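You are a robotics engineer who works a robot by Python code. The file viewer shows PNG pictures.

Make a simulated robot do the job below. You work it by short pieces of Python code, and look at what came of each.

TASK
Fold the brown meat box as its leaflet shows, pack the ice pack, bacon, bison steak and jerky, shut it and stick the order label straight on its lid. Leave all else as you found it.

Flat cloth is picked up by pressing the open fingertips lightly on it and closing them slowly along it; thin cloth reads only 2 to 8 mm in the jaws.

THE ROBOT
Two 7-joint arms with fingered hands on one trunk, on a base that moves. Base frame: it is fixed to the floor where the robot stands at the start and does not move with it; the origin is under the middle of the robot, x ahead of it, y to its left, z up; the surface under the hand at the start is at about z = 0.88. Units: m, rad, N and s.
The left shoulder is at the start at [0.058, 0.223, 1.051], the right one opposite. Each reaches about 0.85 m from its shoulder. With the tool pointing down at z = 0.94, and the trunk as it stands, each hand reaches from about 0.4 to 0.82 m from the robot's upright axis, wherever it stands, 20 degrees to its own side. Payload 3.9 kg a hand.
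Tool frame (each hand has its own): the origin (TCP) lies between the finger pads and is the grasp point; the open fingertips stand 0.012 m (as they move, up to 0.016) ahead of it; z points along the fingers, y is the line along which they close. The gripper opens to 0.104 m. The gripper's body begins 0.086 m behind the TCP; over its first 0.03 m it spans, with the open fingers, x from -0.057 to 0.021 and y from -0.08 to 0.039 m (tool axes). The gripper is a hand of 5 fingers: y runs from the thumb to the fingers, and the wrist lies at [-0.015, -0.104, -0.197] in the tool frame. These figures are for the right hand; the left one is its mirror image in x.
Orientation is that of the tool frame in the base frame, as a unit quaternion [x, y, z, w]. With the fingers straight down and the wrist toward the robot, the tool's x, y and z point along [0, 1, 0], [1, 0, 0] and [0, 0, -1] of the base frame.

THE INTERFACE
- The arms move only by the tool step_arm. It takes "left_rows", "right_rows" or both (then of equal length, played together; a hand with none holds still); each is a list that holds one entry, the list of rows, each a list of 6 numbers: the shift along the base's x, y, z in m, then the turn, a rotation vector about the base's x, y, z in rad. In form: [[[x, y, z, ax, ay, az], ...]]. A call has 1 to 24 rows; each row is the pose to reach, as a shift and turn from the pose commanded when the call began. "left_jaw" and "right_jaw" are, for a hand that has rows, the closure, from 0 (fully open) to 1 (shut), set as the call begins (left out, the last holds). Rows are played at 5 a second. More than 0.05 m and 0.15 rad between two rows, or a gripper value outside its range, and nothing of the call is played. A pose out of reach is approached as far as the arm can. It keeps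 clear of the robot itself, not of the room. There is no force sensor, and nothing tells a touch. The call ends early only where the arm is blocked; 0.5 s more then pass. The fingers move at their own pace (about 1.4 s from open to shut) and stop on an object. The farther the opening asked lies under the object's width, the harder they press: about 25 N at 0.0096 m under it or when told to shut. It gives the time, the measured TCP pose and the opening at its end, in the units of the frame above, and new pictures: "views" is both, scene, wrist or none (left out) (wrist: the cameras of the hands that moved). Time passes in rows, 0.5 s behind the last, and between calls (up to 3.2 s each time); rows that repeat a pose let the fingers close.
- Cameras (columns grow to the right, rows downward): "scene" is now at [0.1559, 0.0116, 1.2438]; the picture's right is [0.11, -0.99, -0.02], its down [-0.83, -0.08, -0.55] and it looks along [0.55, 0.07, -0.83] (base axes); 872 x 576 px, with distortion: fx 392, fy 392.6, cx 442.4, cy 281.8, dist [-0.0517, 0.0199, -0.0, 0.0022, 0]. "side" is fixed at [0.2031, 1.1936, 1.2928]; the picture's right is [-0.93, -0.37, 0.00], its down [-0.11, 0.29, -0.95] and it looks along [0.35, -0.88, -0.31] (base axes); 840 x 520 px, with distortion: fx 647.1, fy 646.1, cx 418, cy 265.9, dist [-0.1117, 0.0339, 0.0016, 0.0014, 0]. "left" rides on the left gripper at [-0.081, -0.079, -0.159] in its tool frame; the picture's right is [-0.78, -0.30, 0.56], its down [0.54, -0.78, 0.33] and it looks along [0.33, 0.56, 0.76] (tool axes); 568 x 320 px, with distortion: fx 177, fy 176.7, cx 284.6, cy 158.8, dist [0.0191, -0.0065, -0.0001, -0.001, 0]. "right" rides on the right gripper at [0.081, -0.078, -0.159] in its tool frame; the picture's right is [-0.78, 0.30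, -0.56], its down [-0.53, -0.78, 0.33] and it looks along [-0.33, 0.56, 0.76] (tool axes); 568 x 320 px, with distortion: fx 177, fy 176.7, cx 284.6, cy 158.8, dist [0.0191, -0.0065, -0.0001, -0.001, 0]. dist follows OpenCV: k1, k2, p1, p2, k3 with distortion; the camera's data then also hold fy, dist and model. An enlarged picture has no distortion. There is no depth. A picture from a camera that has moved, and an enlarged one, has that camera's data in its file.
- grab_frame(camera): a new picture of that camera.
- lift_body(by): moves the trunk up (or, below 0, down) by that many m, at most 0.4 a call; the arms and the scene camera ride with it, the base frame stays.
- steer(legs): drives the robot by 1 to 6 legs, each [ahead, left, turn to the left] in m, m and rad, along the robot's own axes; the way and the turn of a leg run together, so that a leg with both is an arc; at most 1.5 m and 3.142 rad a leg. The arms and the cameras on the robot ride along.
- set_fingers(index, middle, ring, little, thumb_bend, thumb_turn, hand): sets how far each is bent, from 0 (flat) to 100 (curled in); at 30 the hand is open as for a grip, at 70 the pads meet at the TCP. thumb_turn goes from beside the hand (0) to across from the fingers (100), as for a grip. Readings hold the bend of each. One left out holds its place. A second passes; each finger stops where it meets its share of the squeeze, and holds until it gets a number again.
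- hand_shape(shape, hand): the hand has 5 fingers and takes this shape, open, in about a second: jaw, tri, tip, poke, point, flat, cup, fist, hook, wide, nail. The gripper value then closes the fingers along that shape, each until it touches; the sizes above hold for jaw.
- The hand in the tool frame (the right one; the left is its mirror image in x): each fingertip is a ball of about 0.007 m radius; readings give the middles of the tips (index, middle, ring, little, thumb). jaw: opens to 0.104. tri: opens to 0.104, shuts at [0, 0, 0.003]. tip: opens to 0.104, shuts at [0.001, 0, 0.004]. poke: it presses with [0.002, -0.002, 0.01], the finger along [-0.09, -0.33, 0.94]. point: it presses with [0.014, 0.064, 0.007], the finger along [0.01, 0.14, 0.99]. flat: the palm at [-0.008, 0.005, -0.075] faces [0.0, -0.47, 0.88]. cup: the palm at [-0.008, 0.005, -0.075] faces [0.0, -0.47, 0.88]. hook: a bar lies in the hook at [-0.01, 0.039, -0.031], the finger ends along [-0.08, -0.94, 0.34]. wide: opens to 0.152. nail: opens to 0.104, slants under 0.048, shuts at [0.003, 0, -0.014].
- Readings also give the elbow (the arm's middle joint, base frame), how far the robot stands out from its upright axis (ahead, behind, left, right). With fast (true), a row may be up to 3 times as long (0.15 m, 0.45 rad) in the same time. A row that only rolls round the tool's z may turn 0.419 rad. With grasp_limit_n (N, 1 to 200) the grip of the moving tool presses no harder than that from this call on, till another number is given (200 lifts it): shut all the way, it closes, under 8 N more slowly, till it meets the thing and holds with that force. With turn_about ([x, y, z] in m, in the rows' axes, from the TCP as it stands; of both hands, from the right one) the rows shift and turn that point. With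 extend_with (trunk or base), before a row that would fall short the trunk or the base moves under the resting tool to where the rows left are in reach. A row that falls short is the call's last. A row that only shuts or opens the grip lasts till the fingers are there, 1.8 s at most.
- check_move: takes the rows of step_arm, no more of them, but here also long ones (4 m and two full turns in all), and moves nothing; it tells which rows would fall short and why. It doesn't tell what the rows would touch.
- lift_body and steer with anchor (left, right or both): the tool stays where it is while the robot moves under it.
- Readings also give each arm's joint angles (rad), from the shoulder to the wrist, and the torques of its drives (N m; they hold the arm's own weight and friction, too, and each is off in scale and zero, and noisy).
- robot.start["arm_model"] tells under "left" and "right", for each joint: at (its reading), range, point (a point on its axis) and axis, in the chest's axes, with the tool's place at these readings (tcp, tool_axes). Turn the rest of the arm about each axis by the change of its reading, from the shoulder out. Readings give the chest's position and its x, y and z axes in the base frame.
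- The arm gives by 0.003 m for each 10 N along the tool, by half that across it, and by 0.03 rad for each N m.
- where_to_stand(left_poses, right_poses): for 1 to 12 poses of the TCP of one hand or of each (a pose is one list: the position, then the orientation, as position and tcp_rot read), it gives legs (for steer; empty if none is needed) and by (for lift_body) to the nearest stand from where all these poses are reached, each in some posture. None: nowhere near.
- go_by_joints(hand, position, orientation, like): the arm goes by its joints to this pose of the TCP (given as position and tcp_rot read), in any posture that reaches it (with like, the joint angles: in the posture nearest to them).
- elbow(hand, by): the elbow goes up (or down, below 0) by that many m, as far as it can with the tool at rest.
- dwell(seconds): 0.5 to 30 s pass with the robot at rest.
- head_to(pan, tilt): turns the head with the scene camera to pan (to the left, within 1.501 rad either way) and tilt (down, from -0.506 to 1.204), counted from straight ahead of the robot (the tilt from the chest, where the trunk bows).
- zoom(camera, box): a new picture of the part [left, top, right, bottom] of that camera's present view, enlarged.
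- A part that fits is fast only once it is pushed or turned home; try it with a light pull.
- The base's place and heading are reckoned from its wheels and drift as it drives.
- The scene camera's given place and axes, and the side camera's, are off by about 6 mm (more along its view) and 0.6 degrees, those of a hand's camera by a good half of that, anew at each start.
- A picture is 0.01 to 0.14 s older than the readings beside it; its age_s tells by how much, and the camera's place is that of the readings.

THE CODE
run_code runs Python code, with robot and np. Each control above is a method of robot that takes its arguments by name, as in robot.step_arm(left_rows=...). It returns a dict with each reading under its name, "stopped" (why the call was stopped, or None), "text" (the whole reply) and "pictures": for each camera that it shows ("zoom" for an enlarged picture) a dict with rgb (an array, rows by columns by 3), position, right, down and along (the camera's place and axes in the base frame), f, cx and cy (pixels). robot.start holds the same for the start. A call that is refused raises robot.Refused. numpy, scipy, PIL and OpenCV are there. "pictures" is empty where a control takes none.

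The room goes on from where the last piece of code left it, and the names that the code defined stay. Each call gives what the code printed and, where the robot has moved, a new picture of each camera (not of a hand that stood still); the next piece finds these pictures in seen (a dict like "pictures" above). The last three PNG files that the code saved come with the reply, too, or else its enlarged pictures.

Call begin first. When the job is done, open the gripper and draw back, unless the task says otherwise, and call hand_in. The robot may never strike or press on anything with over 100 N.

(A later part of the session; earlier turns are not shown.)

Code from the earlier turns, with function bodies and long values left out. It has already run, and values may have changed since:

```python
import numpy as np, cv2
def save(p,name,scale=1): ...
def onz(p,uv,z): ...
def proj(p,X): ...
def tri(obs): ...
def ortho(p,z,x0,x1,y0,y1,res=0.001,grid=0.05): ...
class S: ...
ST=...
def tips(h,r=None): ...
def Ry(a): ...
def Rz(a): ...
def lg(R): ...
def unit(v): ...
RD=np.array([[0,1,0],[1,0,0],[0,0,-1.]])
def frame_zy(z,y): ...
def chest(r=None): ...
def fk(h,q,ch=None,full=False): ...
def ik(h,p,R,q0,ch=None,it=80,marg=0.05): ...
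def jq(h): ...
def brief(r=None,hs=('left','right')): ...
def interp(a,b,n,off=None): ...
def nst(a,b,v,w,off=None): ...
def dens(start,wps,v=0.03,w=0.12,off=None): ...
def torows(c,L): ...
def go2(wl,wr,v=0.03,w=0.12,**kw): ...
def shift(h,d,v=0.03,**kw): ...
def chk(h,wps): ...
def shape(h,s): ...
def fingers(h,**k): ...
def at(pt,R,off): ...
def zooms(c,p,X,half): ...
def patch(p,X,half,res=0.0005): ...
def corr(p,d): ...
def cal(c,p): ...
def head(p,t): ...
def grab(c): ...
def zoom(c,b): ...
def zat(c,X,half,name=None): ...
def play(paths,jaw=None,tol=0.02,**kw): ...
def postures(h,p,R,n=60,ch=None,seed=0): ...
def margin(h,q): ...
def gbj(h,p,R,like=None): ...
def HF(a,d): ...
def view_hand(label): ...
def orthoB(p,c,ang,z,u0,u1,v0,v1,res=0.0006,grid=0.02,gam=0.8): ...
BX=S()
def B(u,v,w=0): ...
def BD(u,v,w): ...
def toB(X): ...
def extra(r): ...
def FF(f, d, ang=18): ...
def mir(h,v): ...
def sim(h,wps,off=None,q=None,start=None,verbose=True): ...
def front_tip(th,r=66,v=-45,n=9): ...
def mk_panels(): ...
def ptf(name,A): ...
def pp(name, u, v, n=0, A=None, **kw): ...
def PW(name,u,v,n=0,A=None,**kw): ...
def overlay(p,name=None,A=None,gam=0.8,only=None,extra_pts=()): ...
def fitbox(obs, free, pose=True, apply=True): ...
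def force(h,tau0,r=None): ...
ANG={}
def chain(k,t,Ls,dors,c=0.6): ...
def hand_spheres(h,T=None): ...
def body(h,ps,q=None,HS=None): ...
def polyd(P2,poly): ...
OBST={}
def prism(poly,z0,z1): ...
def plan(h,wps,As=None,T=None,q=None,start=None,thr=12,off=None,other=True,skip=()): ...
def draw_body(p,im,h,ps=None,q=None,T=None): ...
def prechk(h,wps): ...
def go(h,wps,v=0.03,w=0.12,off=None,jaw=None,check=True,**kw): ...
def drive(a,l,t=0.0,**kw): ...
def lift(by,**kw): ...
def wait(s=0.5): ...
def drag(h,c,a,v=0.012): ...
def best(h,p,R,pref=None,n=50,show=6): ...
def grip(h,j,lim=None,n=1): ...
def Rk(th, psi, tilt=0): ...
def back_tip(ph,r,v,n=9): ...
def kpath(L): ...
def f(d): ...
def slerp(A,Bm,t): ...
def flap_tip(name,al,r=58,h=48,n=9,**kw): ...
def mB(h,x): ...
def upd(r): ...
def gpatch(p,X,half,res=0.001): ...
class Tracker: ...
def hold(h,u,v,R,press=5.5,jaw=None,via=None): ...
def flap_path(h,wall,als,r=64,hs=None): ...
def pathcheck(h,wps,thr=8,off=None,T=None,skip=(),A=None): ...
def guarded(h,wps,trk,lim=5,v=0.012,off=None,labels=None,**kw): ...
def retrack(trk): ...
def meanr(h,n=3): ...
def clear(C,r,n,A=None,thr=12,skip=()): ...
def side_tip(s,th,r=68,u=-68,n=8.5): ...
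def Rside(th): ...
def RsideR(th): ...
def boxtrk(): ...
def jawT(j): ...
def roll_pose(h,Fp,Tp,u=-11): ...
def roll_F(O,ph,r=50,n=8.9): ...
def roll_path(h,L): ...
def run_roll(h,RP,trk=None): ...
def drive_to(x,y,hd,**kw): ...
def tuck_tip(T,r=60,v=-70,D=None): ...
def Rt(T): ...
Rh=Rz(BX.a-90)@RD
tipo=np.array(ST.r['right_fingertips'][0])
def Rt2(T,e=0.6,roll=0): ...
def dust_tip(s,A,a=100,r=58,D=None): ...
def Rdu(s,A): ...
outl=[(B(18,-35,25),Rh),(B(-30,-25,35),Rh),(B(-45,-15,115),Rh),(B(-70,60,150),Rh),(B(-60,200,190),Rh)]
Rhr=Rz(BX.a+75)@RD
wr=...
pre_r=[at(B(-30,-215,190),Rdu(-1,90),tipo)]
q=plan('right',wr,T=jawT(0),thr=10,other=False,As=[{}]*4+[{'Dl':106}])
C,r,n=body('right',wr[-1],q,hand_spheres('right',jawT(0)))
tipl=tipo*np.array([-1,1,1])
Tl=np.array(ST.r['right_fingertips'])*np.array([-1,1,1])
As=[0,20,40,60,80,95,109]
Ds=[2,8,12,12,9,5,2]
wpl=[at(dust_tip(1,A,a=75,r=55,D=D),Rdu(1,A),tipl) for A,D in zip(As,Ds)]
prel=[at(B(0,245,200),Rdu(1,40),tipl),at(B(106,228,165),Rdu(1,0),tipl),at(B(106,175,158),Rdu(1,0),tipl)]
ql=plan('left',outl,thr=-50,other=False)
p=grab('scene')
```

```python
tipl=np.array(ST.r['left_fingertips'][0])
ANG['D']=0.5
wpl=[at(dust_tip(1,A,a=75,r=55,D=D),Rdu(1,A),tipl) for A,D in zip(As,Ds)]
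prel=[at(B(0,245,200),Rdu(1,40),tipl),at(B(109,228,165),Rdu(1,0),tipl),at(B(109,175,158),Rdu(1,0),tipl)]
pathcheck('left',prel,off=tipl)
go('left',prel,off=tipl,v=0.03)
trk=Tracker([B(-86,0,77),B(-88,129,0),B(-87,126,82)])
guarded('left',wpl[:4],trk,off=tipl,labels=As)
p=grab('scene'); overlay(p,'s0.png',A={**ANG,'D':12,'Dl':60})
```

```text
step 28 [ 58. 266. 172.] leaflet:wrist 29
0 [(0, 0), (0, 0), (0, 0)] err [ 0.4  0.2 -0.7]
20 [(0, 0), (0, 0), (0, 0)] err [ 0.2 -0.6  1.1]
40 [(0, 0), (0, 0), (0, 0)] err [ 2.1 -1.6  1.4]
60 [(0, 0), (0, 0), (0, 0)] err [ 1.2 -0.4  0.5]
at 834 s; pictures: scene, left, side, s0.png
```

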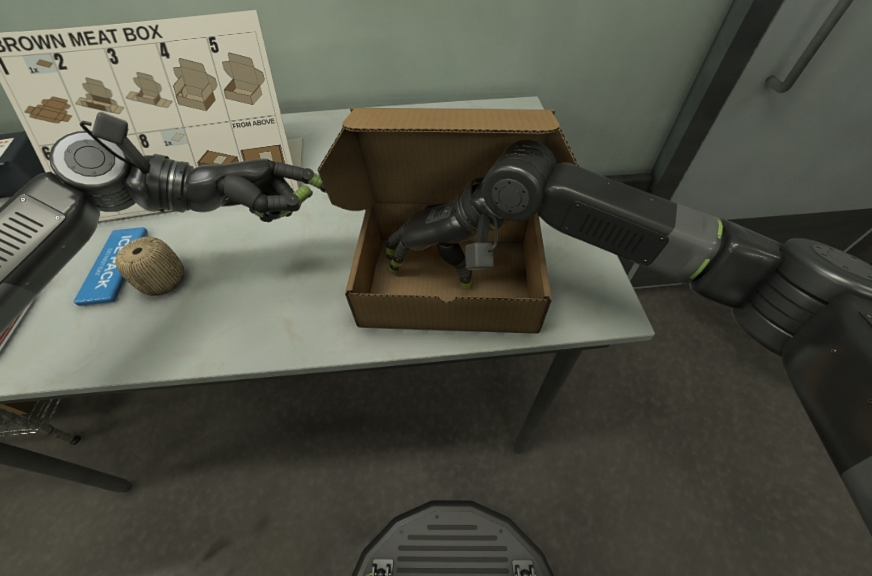

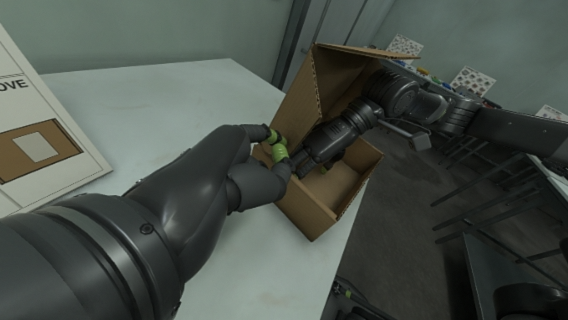

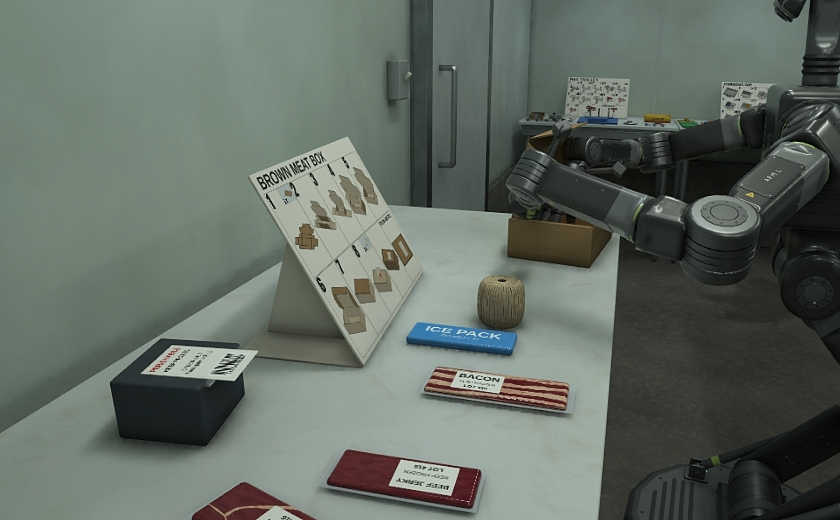

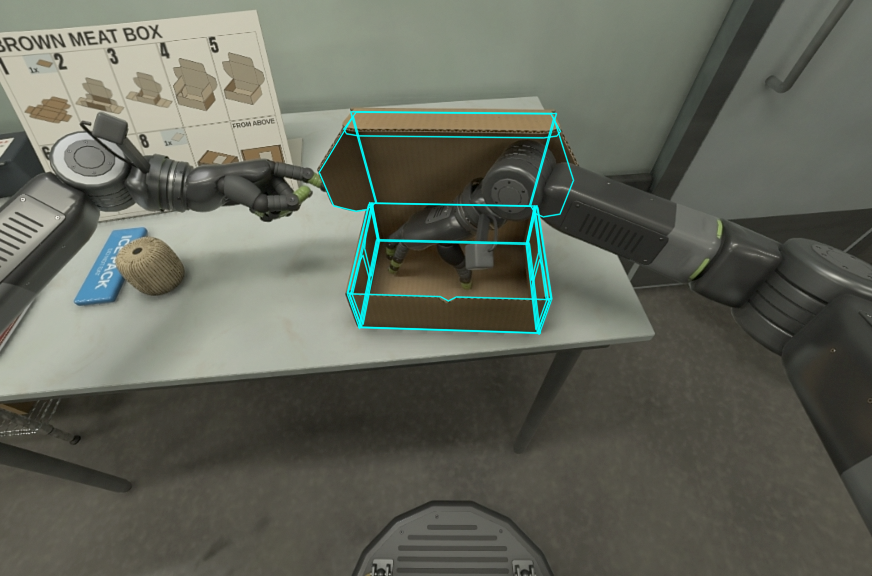

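```python
wpl=[at(dust_tip(1,A,a=78,r=55,D=D),Rdu(1,A),tipl) for A,D in [(80,8),(95,4),(111,1)]]
guarded('left',wpl,trk,off=tipl)
z1=zat('scene',B(40,120,160),120)
go('left',[at(dust_tip(1,68,a=78,r=55,D=2),Rdu(1,90),tipl),at(B(10,200,170),Rdu(1,90),tipl)],off=tipl,v=0.012)
outr=[(B(8,32,25),Rhr),(B(-15,28,35),Rhr),(B(-32,22,115),Rhr),(B(-75,-40,160),Rhr),(B(-90,-200,190),Rhr)]
go('right',outr[:1],v=0.008); go('right',outr[1:],v=0.03)
p=grab('scene'); z=zat('side',B(40,0,180),130)
overlay(p,'s0.png',A={**ANG,'Dl':76}); overlay(z1,'s2.png',A={**ANG,'Dl':110},only=['Dl'])
```

```text
0 [(0, 0), (0, 0), (0, 0)] err [ 0.4 -1.3  1. ]
1 [(0, 0), (0, 0), (0, 0)] err [ 0.  -1.7  0.7]
2 [(0, 0), (0, 0), (0, 0)] err [-0.1 -1.1  0.6]
at 850 s; pictures: scene, right, left, side, s0.png, s2.png
```

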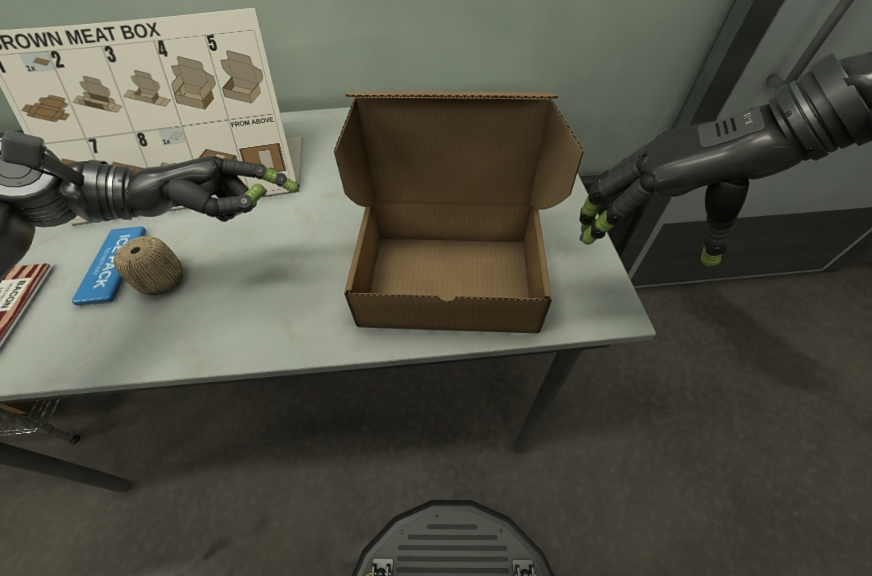

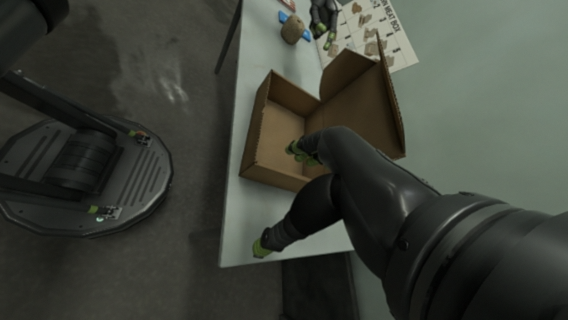

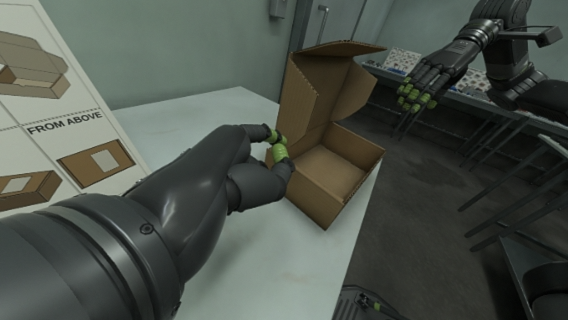

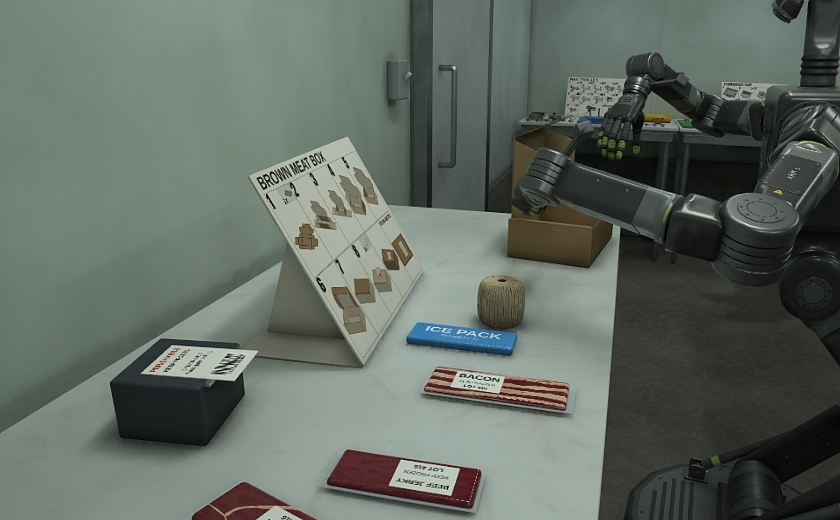

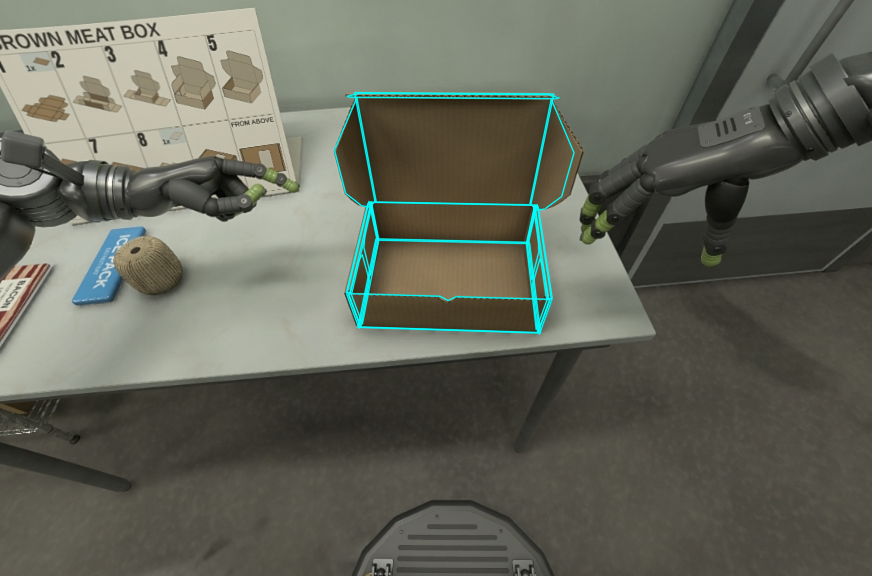

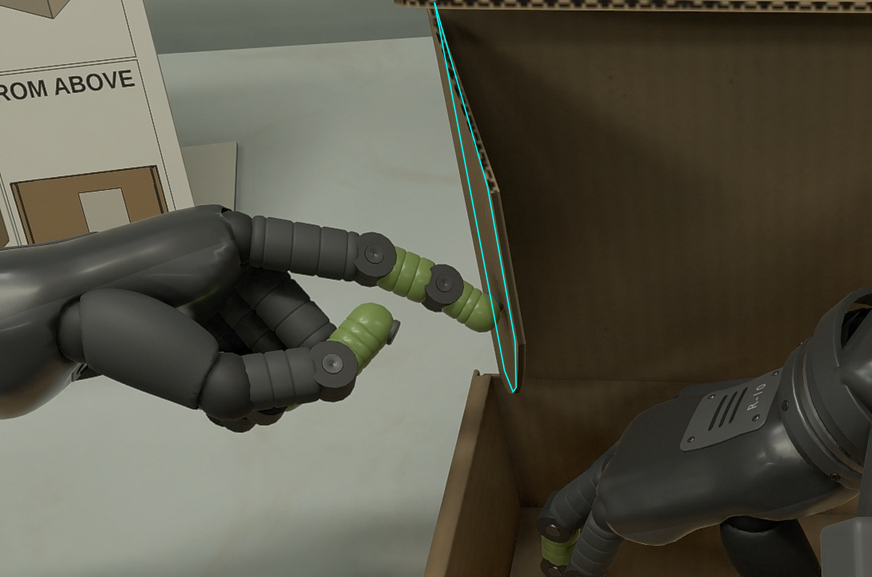

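```python
ANG['Dl']=76; ANG['Dr']=62
RL=Rz(-75)@RD
wl=[(np.array([0.33,0.04,1.09]),slerp(ST.cmd['left'][1],RL,0.5)),(np.array([0.26,0.04,1.08]),RL)]
wr=[(np.array([0.24,-0.46,1.08]),Rhr)]
plan('left',wl); plan('right',wr)
go('left',wl); go('right',wr); shape('left','jaw')
import inspect
drive_to(-0.07,0.25,0.0)
p=head(0.35,0.85); save(p,'s0.png',1.5)
brief()
```

```text
0 [ 1.   1.2 -0.6  1.8  2.2 -1.4 -0.3] m0.58   
1 [ 1.   1.4 -0.5  2.2  2.  -1.4 -0.4] m0.34   
0 [ 1.3  1.4 -0.9  2.2  2.  -1.4 -0.4] m0.31   
drive None [-0.0664, 0.2457, -0.003] []
left p [0.2512 0.502  1.0805] err mm [0.1 1.7 0.7] deg [-0.1 -0.  -0. ] open 0.0963 q [ 1.03  1.35 -0.53  2.18  2.02 -1.44 -0.42] elb [0.03 0.79 1.15]
right p [0.2483 0.0039 1.0805] err mm [-0.5  2.2  0.9] deg [-0.1  0.   0.1] open 0.1039 q [ 1.31  1.39 -0.84  2.2   2.05 -1.35 -0.41] elb [ 0.03 -0.29  1.16]
at 861 s; pictures: scene, right, left, side, s0.png
```

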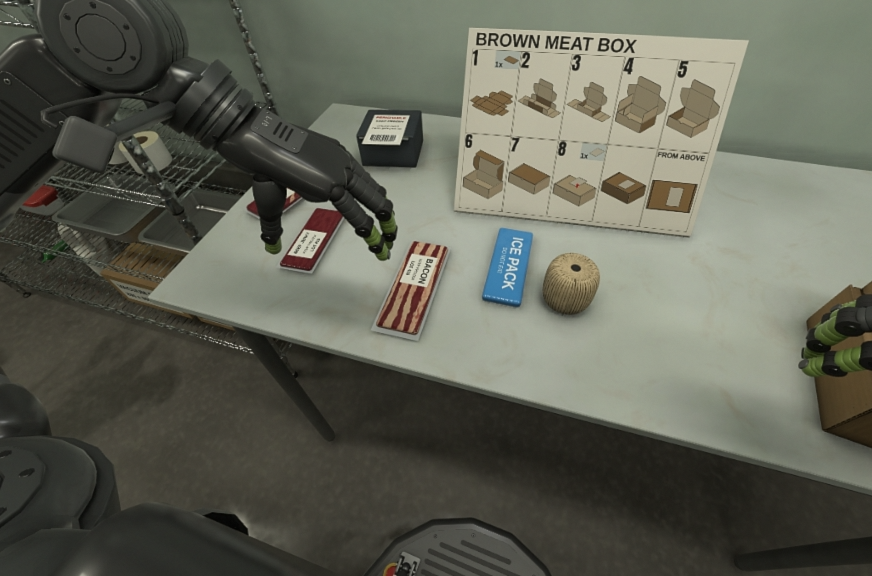

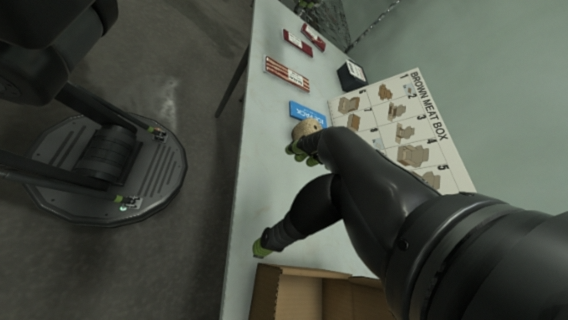

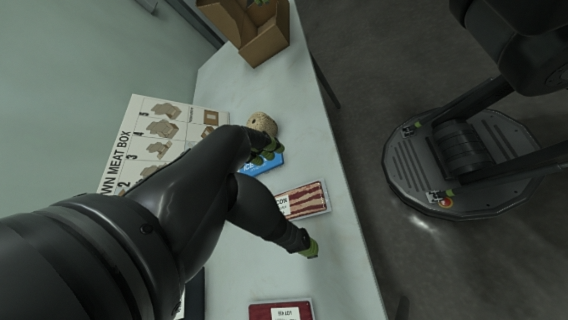

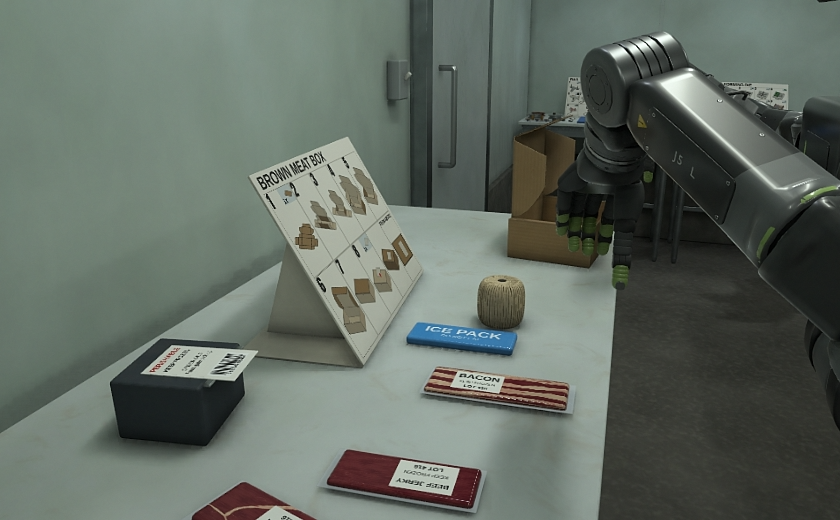

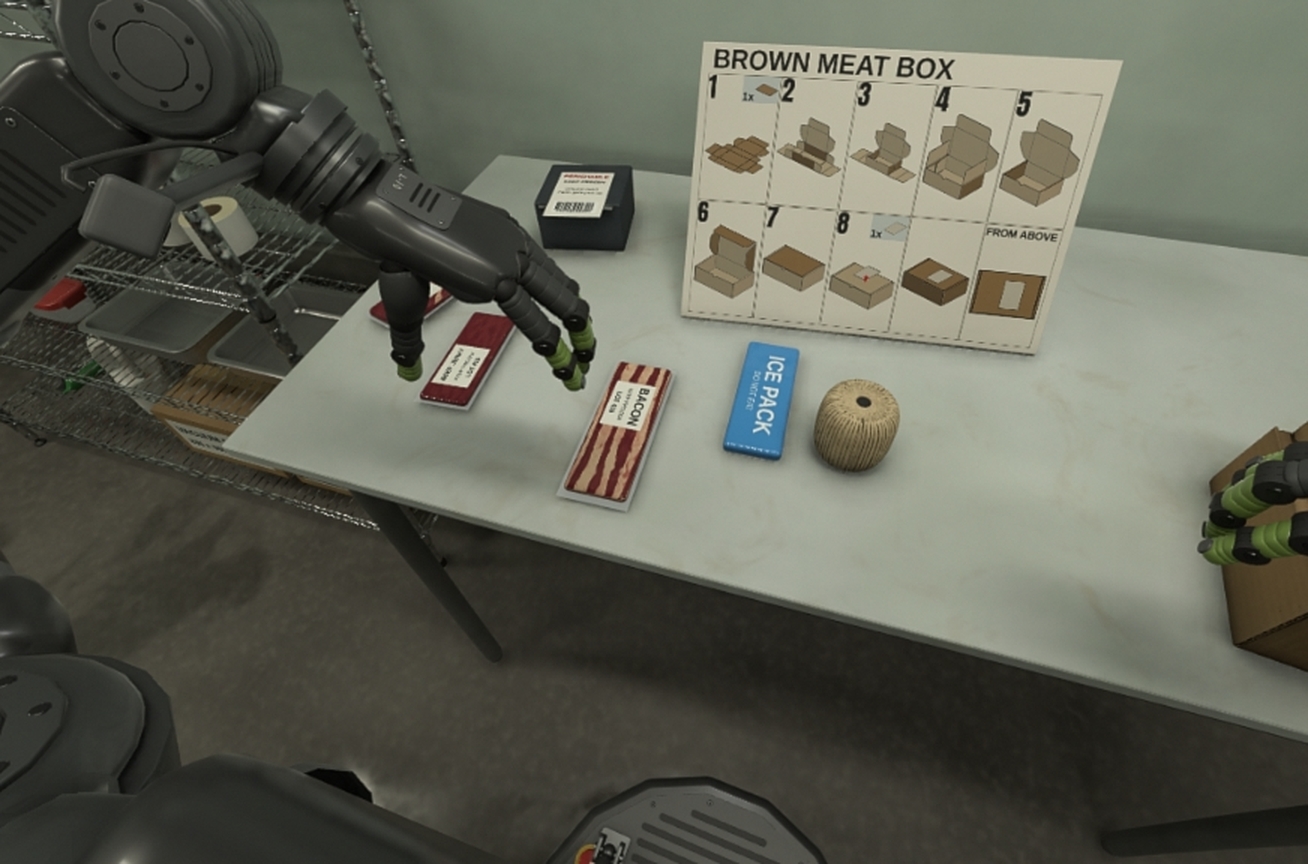

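```python
a=zat('scene',[0.44,0.31,0.89],90,'s0.png'); b=zat('side',[0.44,0.32,0.90],90,'s1.png')
c=zat('scene',[0.41,0.38,0.89],130)
save(ortho(c,0.89,0.25,0.60,0.17,0.55,0.0005),'s2.png')
```

```text
at 865 s; pictures: s0.png, s1.png, s2.png
```

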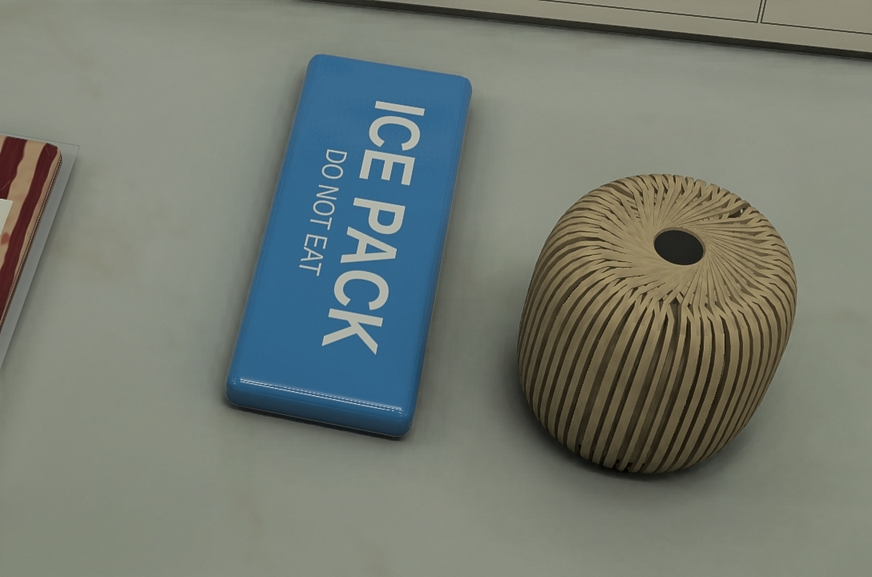

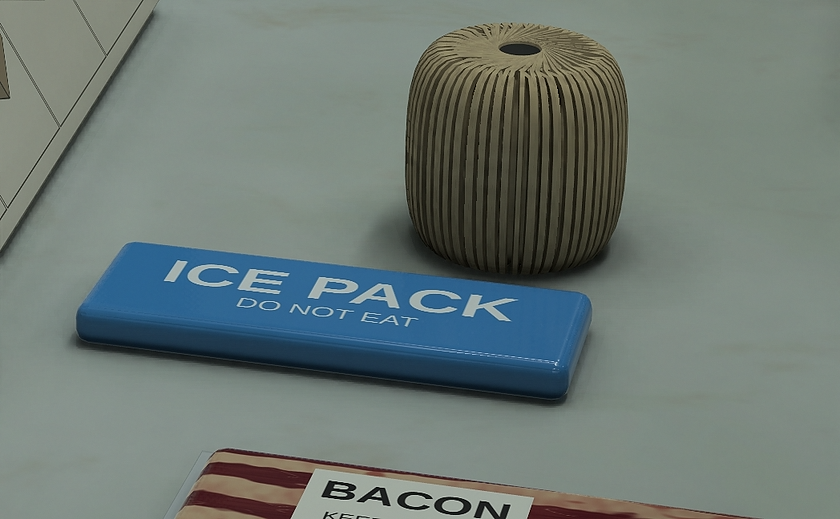

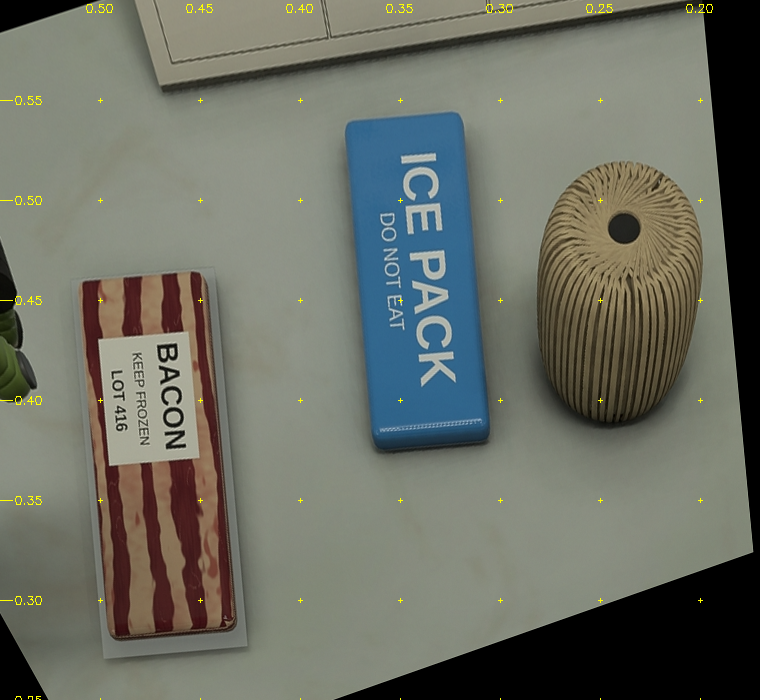

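```python
for nm,ua,ub in [('K leg',(322,345),(512,321)),('K arm',(378,354),(519,299)),('I bot',(374,100),(163,281)),('I top',(425,107),(177,261)),('ball',(679,246),(520,49))]:
    X,r=tri([(a,ua),(b,ub)]); print(nm,np.round(X,4),np.round(r,4))
def boxdraw(p,c,ang,L,W,z0,z1,im=None,col=(255,255,0)):
    im=np.asarray(p['rgb']).astype(np.uint8).copy() if im is None else im
    R=Rz(ang); P=[np.r_[c[:2],0]+R@np.array([sx*L/2,sy*W/2,0]) for sx,sy in [(1,1),(1,-1),(-1,-1),(-1,1)]]
    for zz in (z0,z1):
        uv=proj(p,[q+np.array([0,0,zz]) for q in P]); cv2.polylines(im,[np.round(uv*8).astype(np.int32)],True,col,1,cv2.LINE_AA,3)
    return im
save(boxdraw(a,np.array([0.4585,0.3415]),4.9,0.162,0.059,0.8797,0.895),'s0.png')
save(boxdraw(b,np.array([0.4585,0.3415]),4.9,0.162,0.059,0.8797,0.895),'s1.png')
```

```text
K leg [0.4048 0.339  0.8924] [0.0003 0.0003]
K arm [0.4071 0.3213 0.8922] [0.0003 0.0003]
I bot [0.5189 0.3499 0.8928] [0.0001 0.0001]
I top [0.5209 0.332  0.8926] [0.0005 0.0005]
ball [0.4285 0.2435 0.9494] [0.0004 0.0004]
at 865 s; pictures: s0.png, s1.png
```

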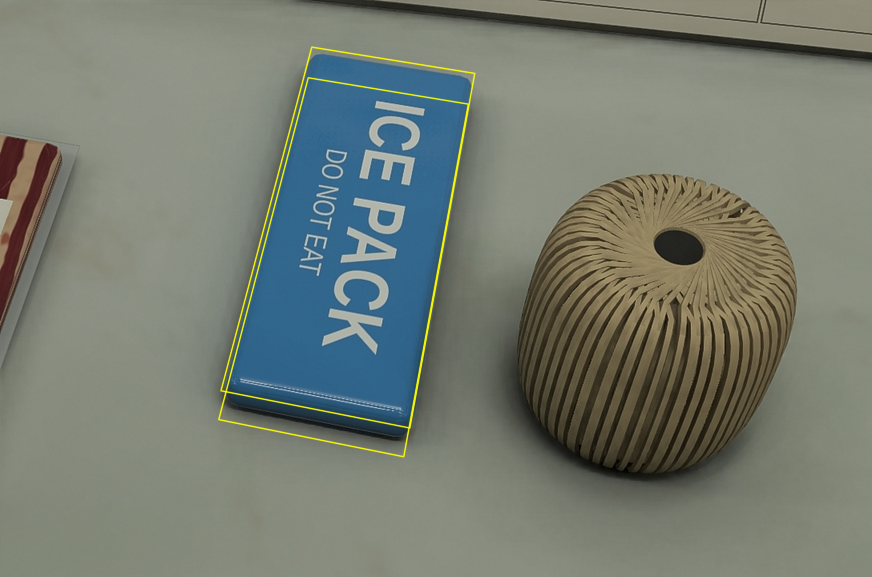

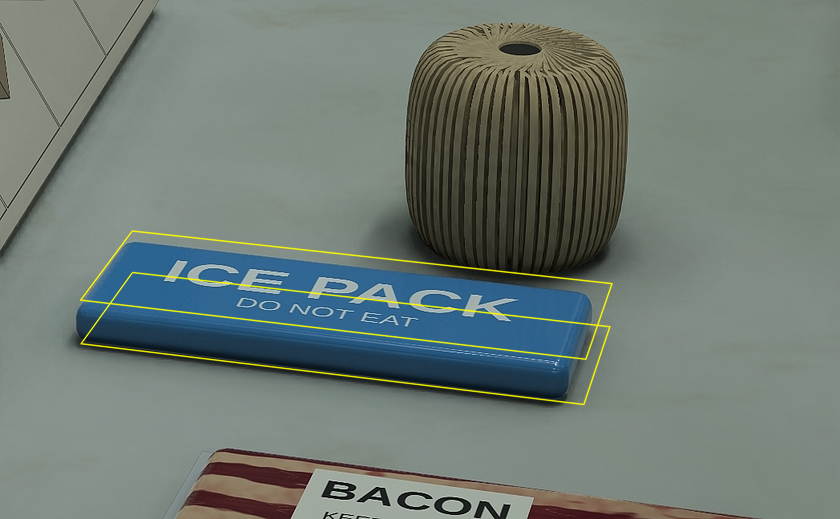

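```python
ZT=0.8797
BALL=np.array([0.4285,0.2435])
OBST['ball']=lambda C: np.hypot(np.maximum(0,np.linalg.norm(C[:,:2]-BALL,axis=1)-0.038),np.maximum(0,C[:,2]-0.951))
ice=np.array([0.462,0.341]); ia=5.0
Rg=Rz(ia-90)@RD
g=ice+0.004*np.array([np.cos(np.radians(ia)),np.sin(np.radians(ia))])
wps=[(np.r_[g+[0,0.01],1.02],Rg),(np.r_[g+[0,0.004],0.93],Rg),(np.r_[g+[0,0.003],0.893],Rg)]
plan('left',wps,T=jawT(0.25),thr=10)
go('left',wps[:1],jaw=0.25,grasp_limit_n=14)
print(ST.r['left_opening'],ST.r['left_fingertips'])
plan('left',wps[1:],thr=10)
go('left',wps[1:2],v=0.02)
print(np.round(tips('left'),4))
a=zat('scene',[0.45,0.32,0.91],90,'s0.png'); b=zat('side',[0.45,0.32,0.91],90,'s1.png')
```

```text
0 [ 1.3  0.5 -0.9  1.3  1.6 -1.5 -0.7] m0.39   
1 [ 1.1  0.5 -0.9  1.3  1.5 -1.4 -0.8] m0.50  ball:litT 8,ringT 9,mid3 13 
2 [ 1.1  0.5 -0.9  1.3  1.5 -1.4 -0.9] m0.63  table:midT 2,idxT 3,thT 4  ball:litT 7,ringT 8,mid3 12 
0.076 [[-0.0055, 0.0464, 0.0037], [0.0115, 0.0464, 0.0039], [0.0275, 0.0465, 0.0007], [0.042, 0.0482, -0.0138], [0.0003, -0.0474, 0.0033]]
0 [ 1.1  0.5 -0.9  1.3  1.5 -1.4 -0.8] m0.49  ball:idx3 19,idx2 19,idxT 21 
1 [ 1.1  0.5 -0.9  1.3  1.5 -1.4 -0.9] m0.62  table:midT 2,thT 3,idxT 3  ball:idx3 18,idx2 18,idx1 20 
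[[0.4651 0.3008 0.9249]
 [0.482  0.3023 0.9246]
 [0.498  0.3036 0.9278]
 [0.5126 0.3033 0.9423]
 [0.4626 0.3947 0.9247]]
at 872 s; pictures: scene, left, side, s0.png, s1.png
```

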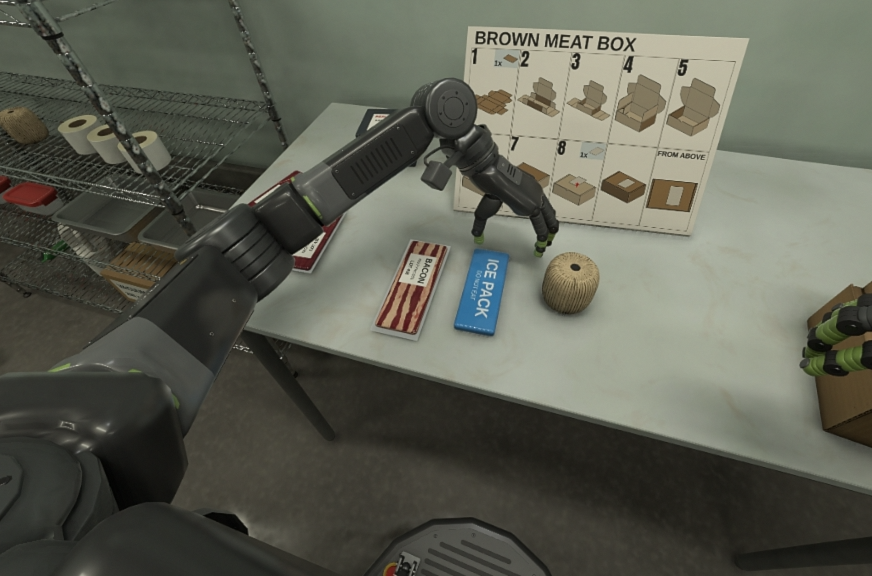

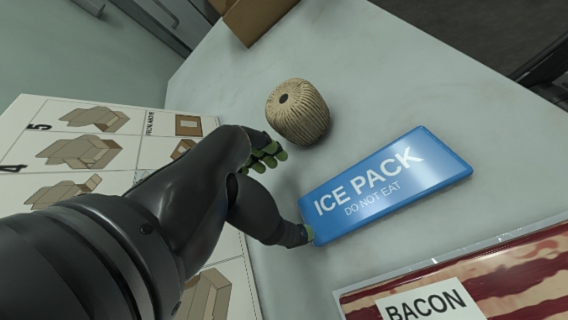

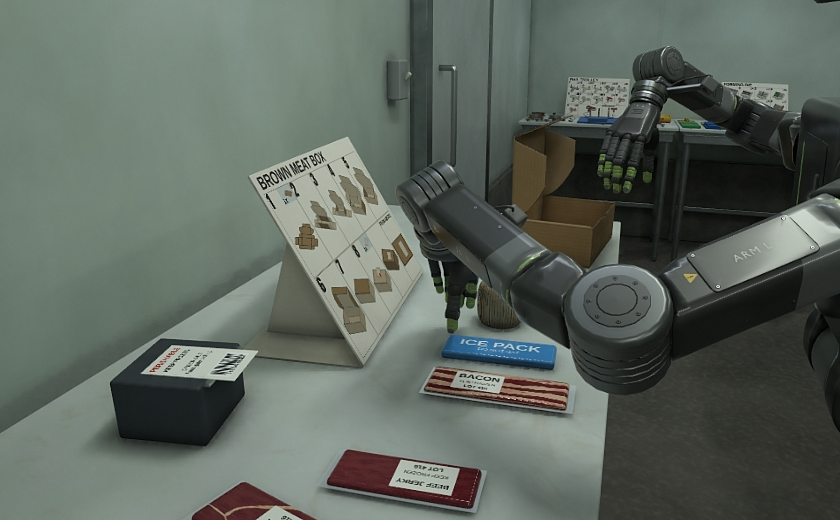

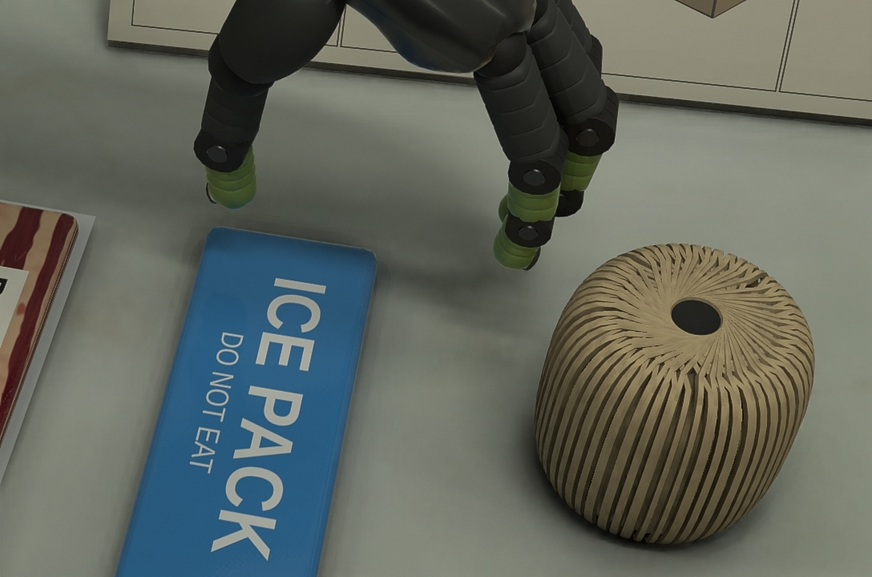

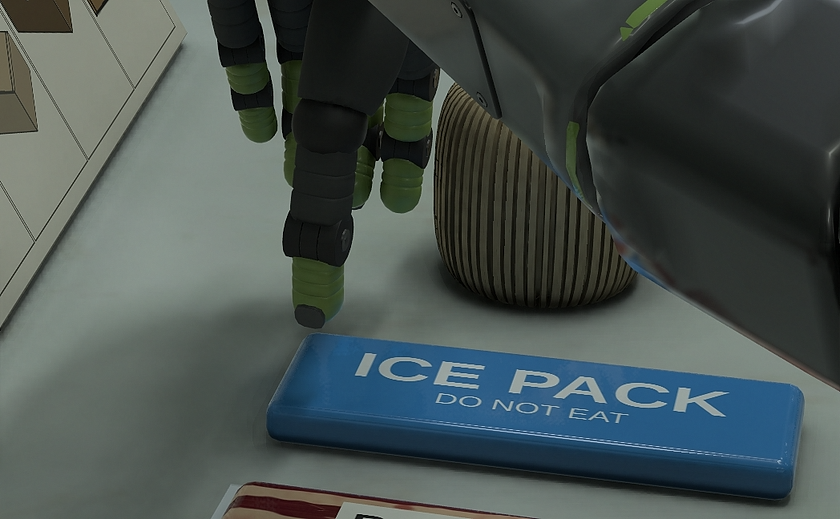

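```python
for nm,ua,ub in [('K leg',(211,547),(725,417)),('K arm',(269,560),(727,393)),('I bot',(274,277),(355,375)),('I top',(327,285),(363,353)),]:
    X,r=tri([(a,ua),(b,ub)]); print(nm,np.round(X,4),np.round(r,4))
print('ball',onz(a,(696,316),0.9494))
wait(2)
c=zat('scene',[0.40,0.38,0.89],130)
save(ortho(c,0.8926,0.25,0.60,0.17,0.55,0.0005),'s2.png')
```

```text
K leg [0.3422 0.3624 0.8923] [0.0011 0.0011]
K arm [0.3446 0.3447 0.8915] [0.0005 0.0005]
I bot [0.4552 0.3749 0.8928] [0.0006 0.0006]
I top [0.4581 0.3572 0.8921] [0.0005 0.0005]
ball [0.429  0.2436 0.9494]
at 874 s; pictures: scene, side, s2.png
```

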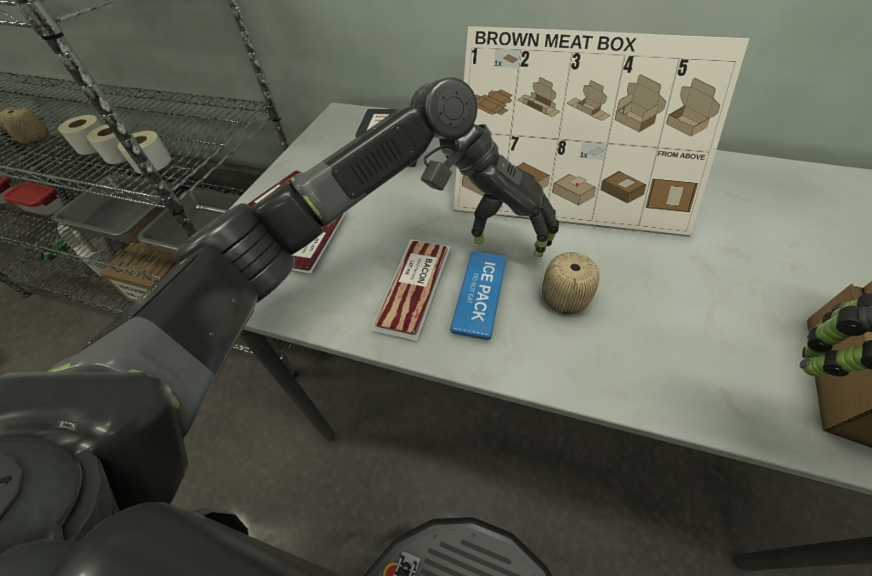

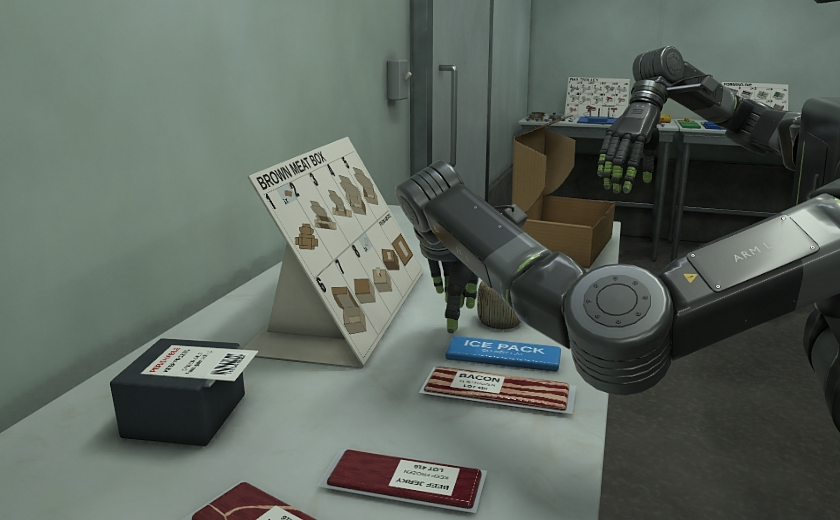

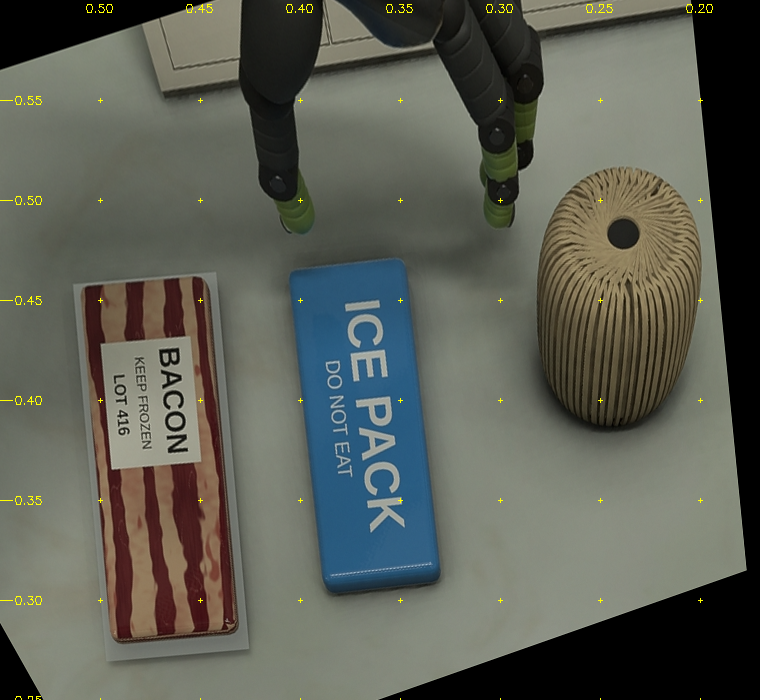

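```python
def findrect(p,z,x0,x1,y0,y1,maskf,res=0.0005):
    im=ortho(p,z,x0,x1,y0,y1,res,grid=0).astype(int)
    m=maskf(im).astype(np.uint8); m=cv2.morphologyEx(m,cv2.MORPH_CLOSE,np.ones((9,9),np.uint8)); m=cv2.morphologyEx(m,cv2.MORPH_OPEN,np.ones((5,5),np.uint8))
    cs,_=cv2.findContours(m,cv2.RETR_EXTERNAL,cv2.CHAIN_APPROX_NONE); c=max(cs,key=cv2.contourArea)
    P=cv2.boxPoints(cv2.minAreaRect(c)); P=np.stack([x1-P[:,1]*res,y1-P[:,0]*res],1)
    e1,e2=P[1]-P[0],P[2]-P[1]
    if np.linalg.norm(e1)<np.linalg.norm(e2): e1,e2=e2,e1
    an=(np.degrees(np.arctan2(e1[1],e1[0]))+90)%180-90
    return P.mean(0),an,np.linalg.norm(e1),np.linalg.norm(e2)
blue=lambda im:(im[...,2]-im[...,0]>35)
def findice(): return findrect(zat('scene',[0.40,0.37,0.89],120),0.889,0.25,0.58,0.25,0.48,blue)
print(findice()); wait(2); r=findice(); print(r)
ice,ia=r[0],r[1]
Rg=Rz(ia-90)@RD
g=ice-0.005*np.array([np.cos(np.radians(ia)),np.sin(np.radians(ia))])
go('left',[(np.r_[g,0.935],Rg),(np.r_[g,0.915],Rg)],v=0.02)
print(np.round(tips('left'),4))
a=zat('scene',[0.39,0.37,0.90],90,'s0.png')
```

```text
(array([0.3912, 0.3686], dtype=float32), np.float32(6.4347534), np.float32(0.16147628), np.float32(0.059087798))
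(array([0.3912, 0.3686], dtype=float32), np.float32(6.434738), np.float32(0.16165935), np.float32(0.059087824))
[[0.386  0.3236 0.9122]
 [0.4029 0.3254 0.9119]
 [0.4188 0.3271 0.915 ]
 [0.4335 0.3271 0.9295]
 [0.3815 0.4174 0.912 ]]
at 878 s; pictures: scene, left, side, s0.png
```

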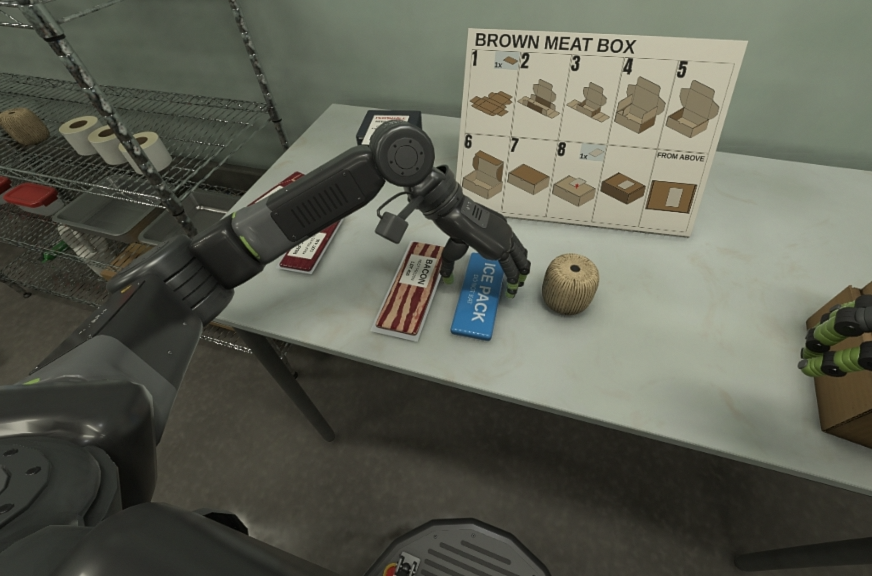

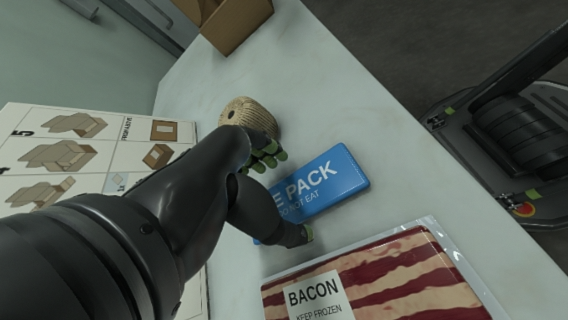

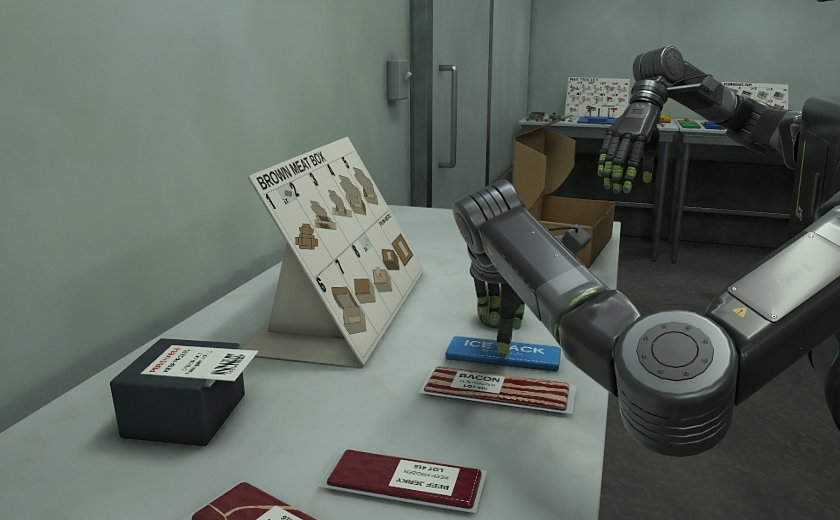

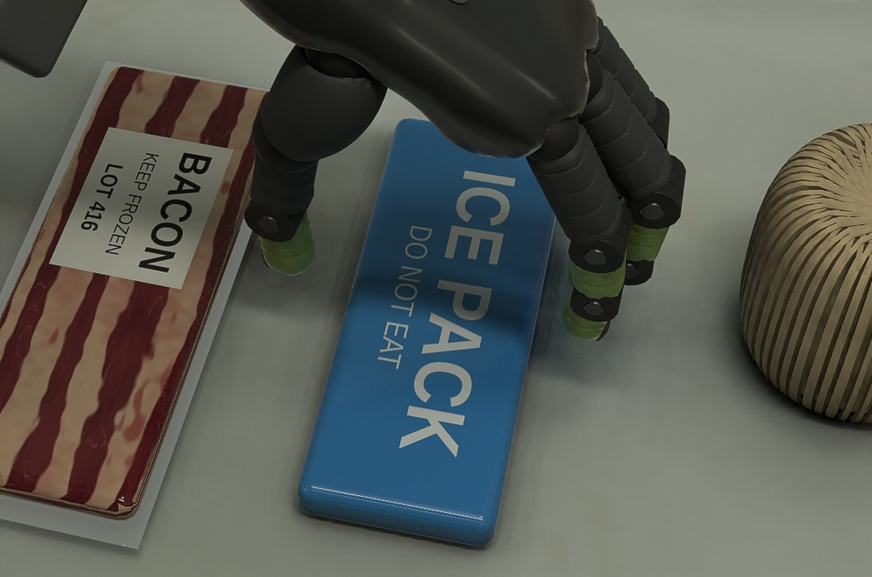

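```python
go('left',[(np.r_[g-[0,0.0015],0.8912],Rg)],v=0.008)
print(np.round(tips('left'),4))
grip('left',0.75,14,n=3)
print(np.round(tips('left'),4))
shift('left',[0,0,0.03],v=0.006)
print(ST.r['left_opening'])
a=zat('scene',[0.39,0.37,0.91],90,'s0.png'); b=zat('side',[0.39,0.37,0.91],90,'s1.png')
```

```text
[[0.3865 0.3229 0.8876]
 [0.4034 0.3247 0.8873]
 [0.4193 0.3264 0.8904]
 [0.434  0.3264 0.9049]
 [0.382  0.4167 0.8874]]
grip left 0.0536 [49.0, 49.0, 49.0, 54.0, 51.0, 100.0]
[[0.3848 0.3359 0.8875]
 [0.4016 0.3361 0.8877]
 [0.4183 0.338  0.8908]
 [0.4331 0.3445 0.9033]
 [0.3819 0.4032 0.8879]]
0.0533
at 881 s; pictures: scene, left, side, s0.png, s1.png
```

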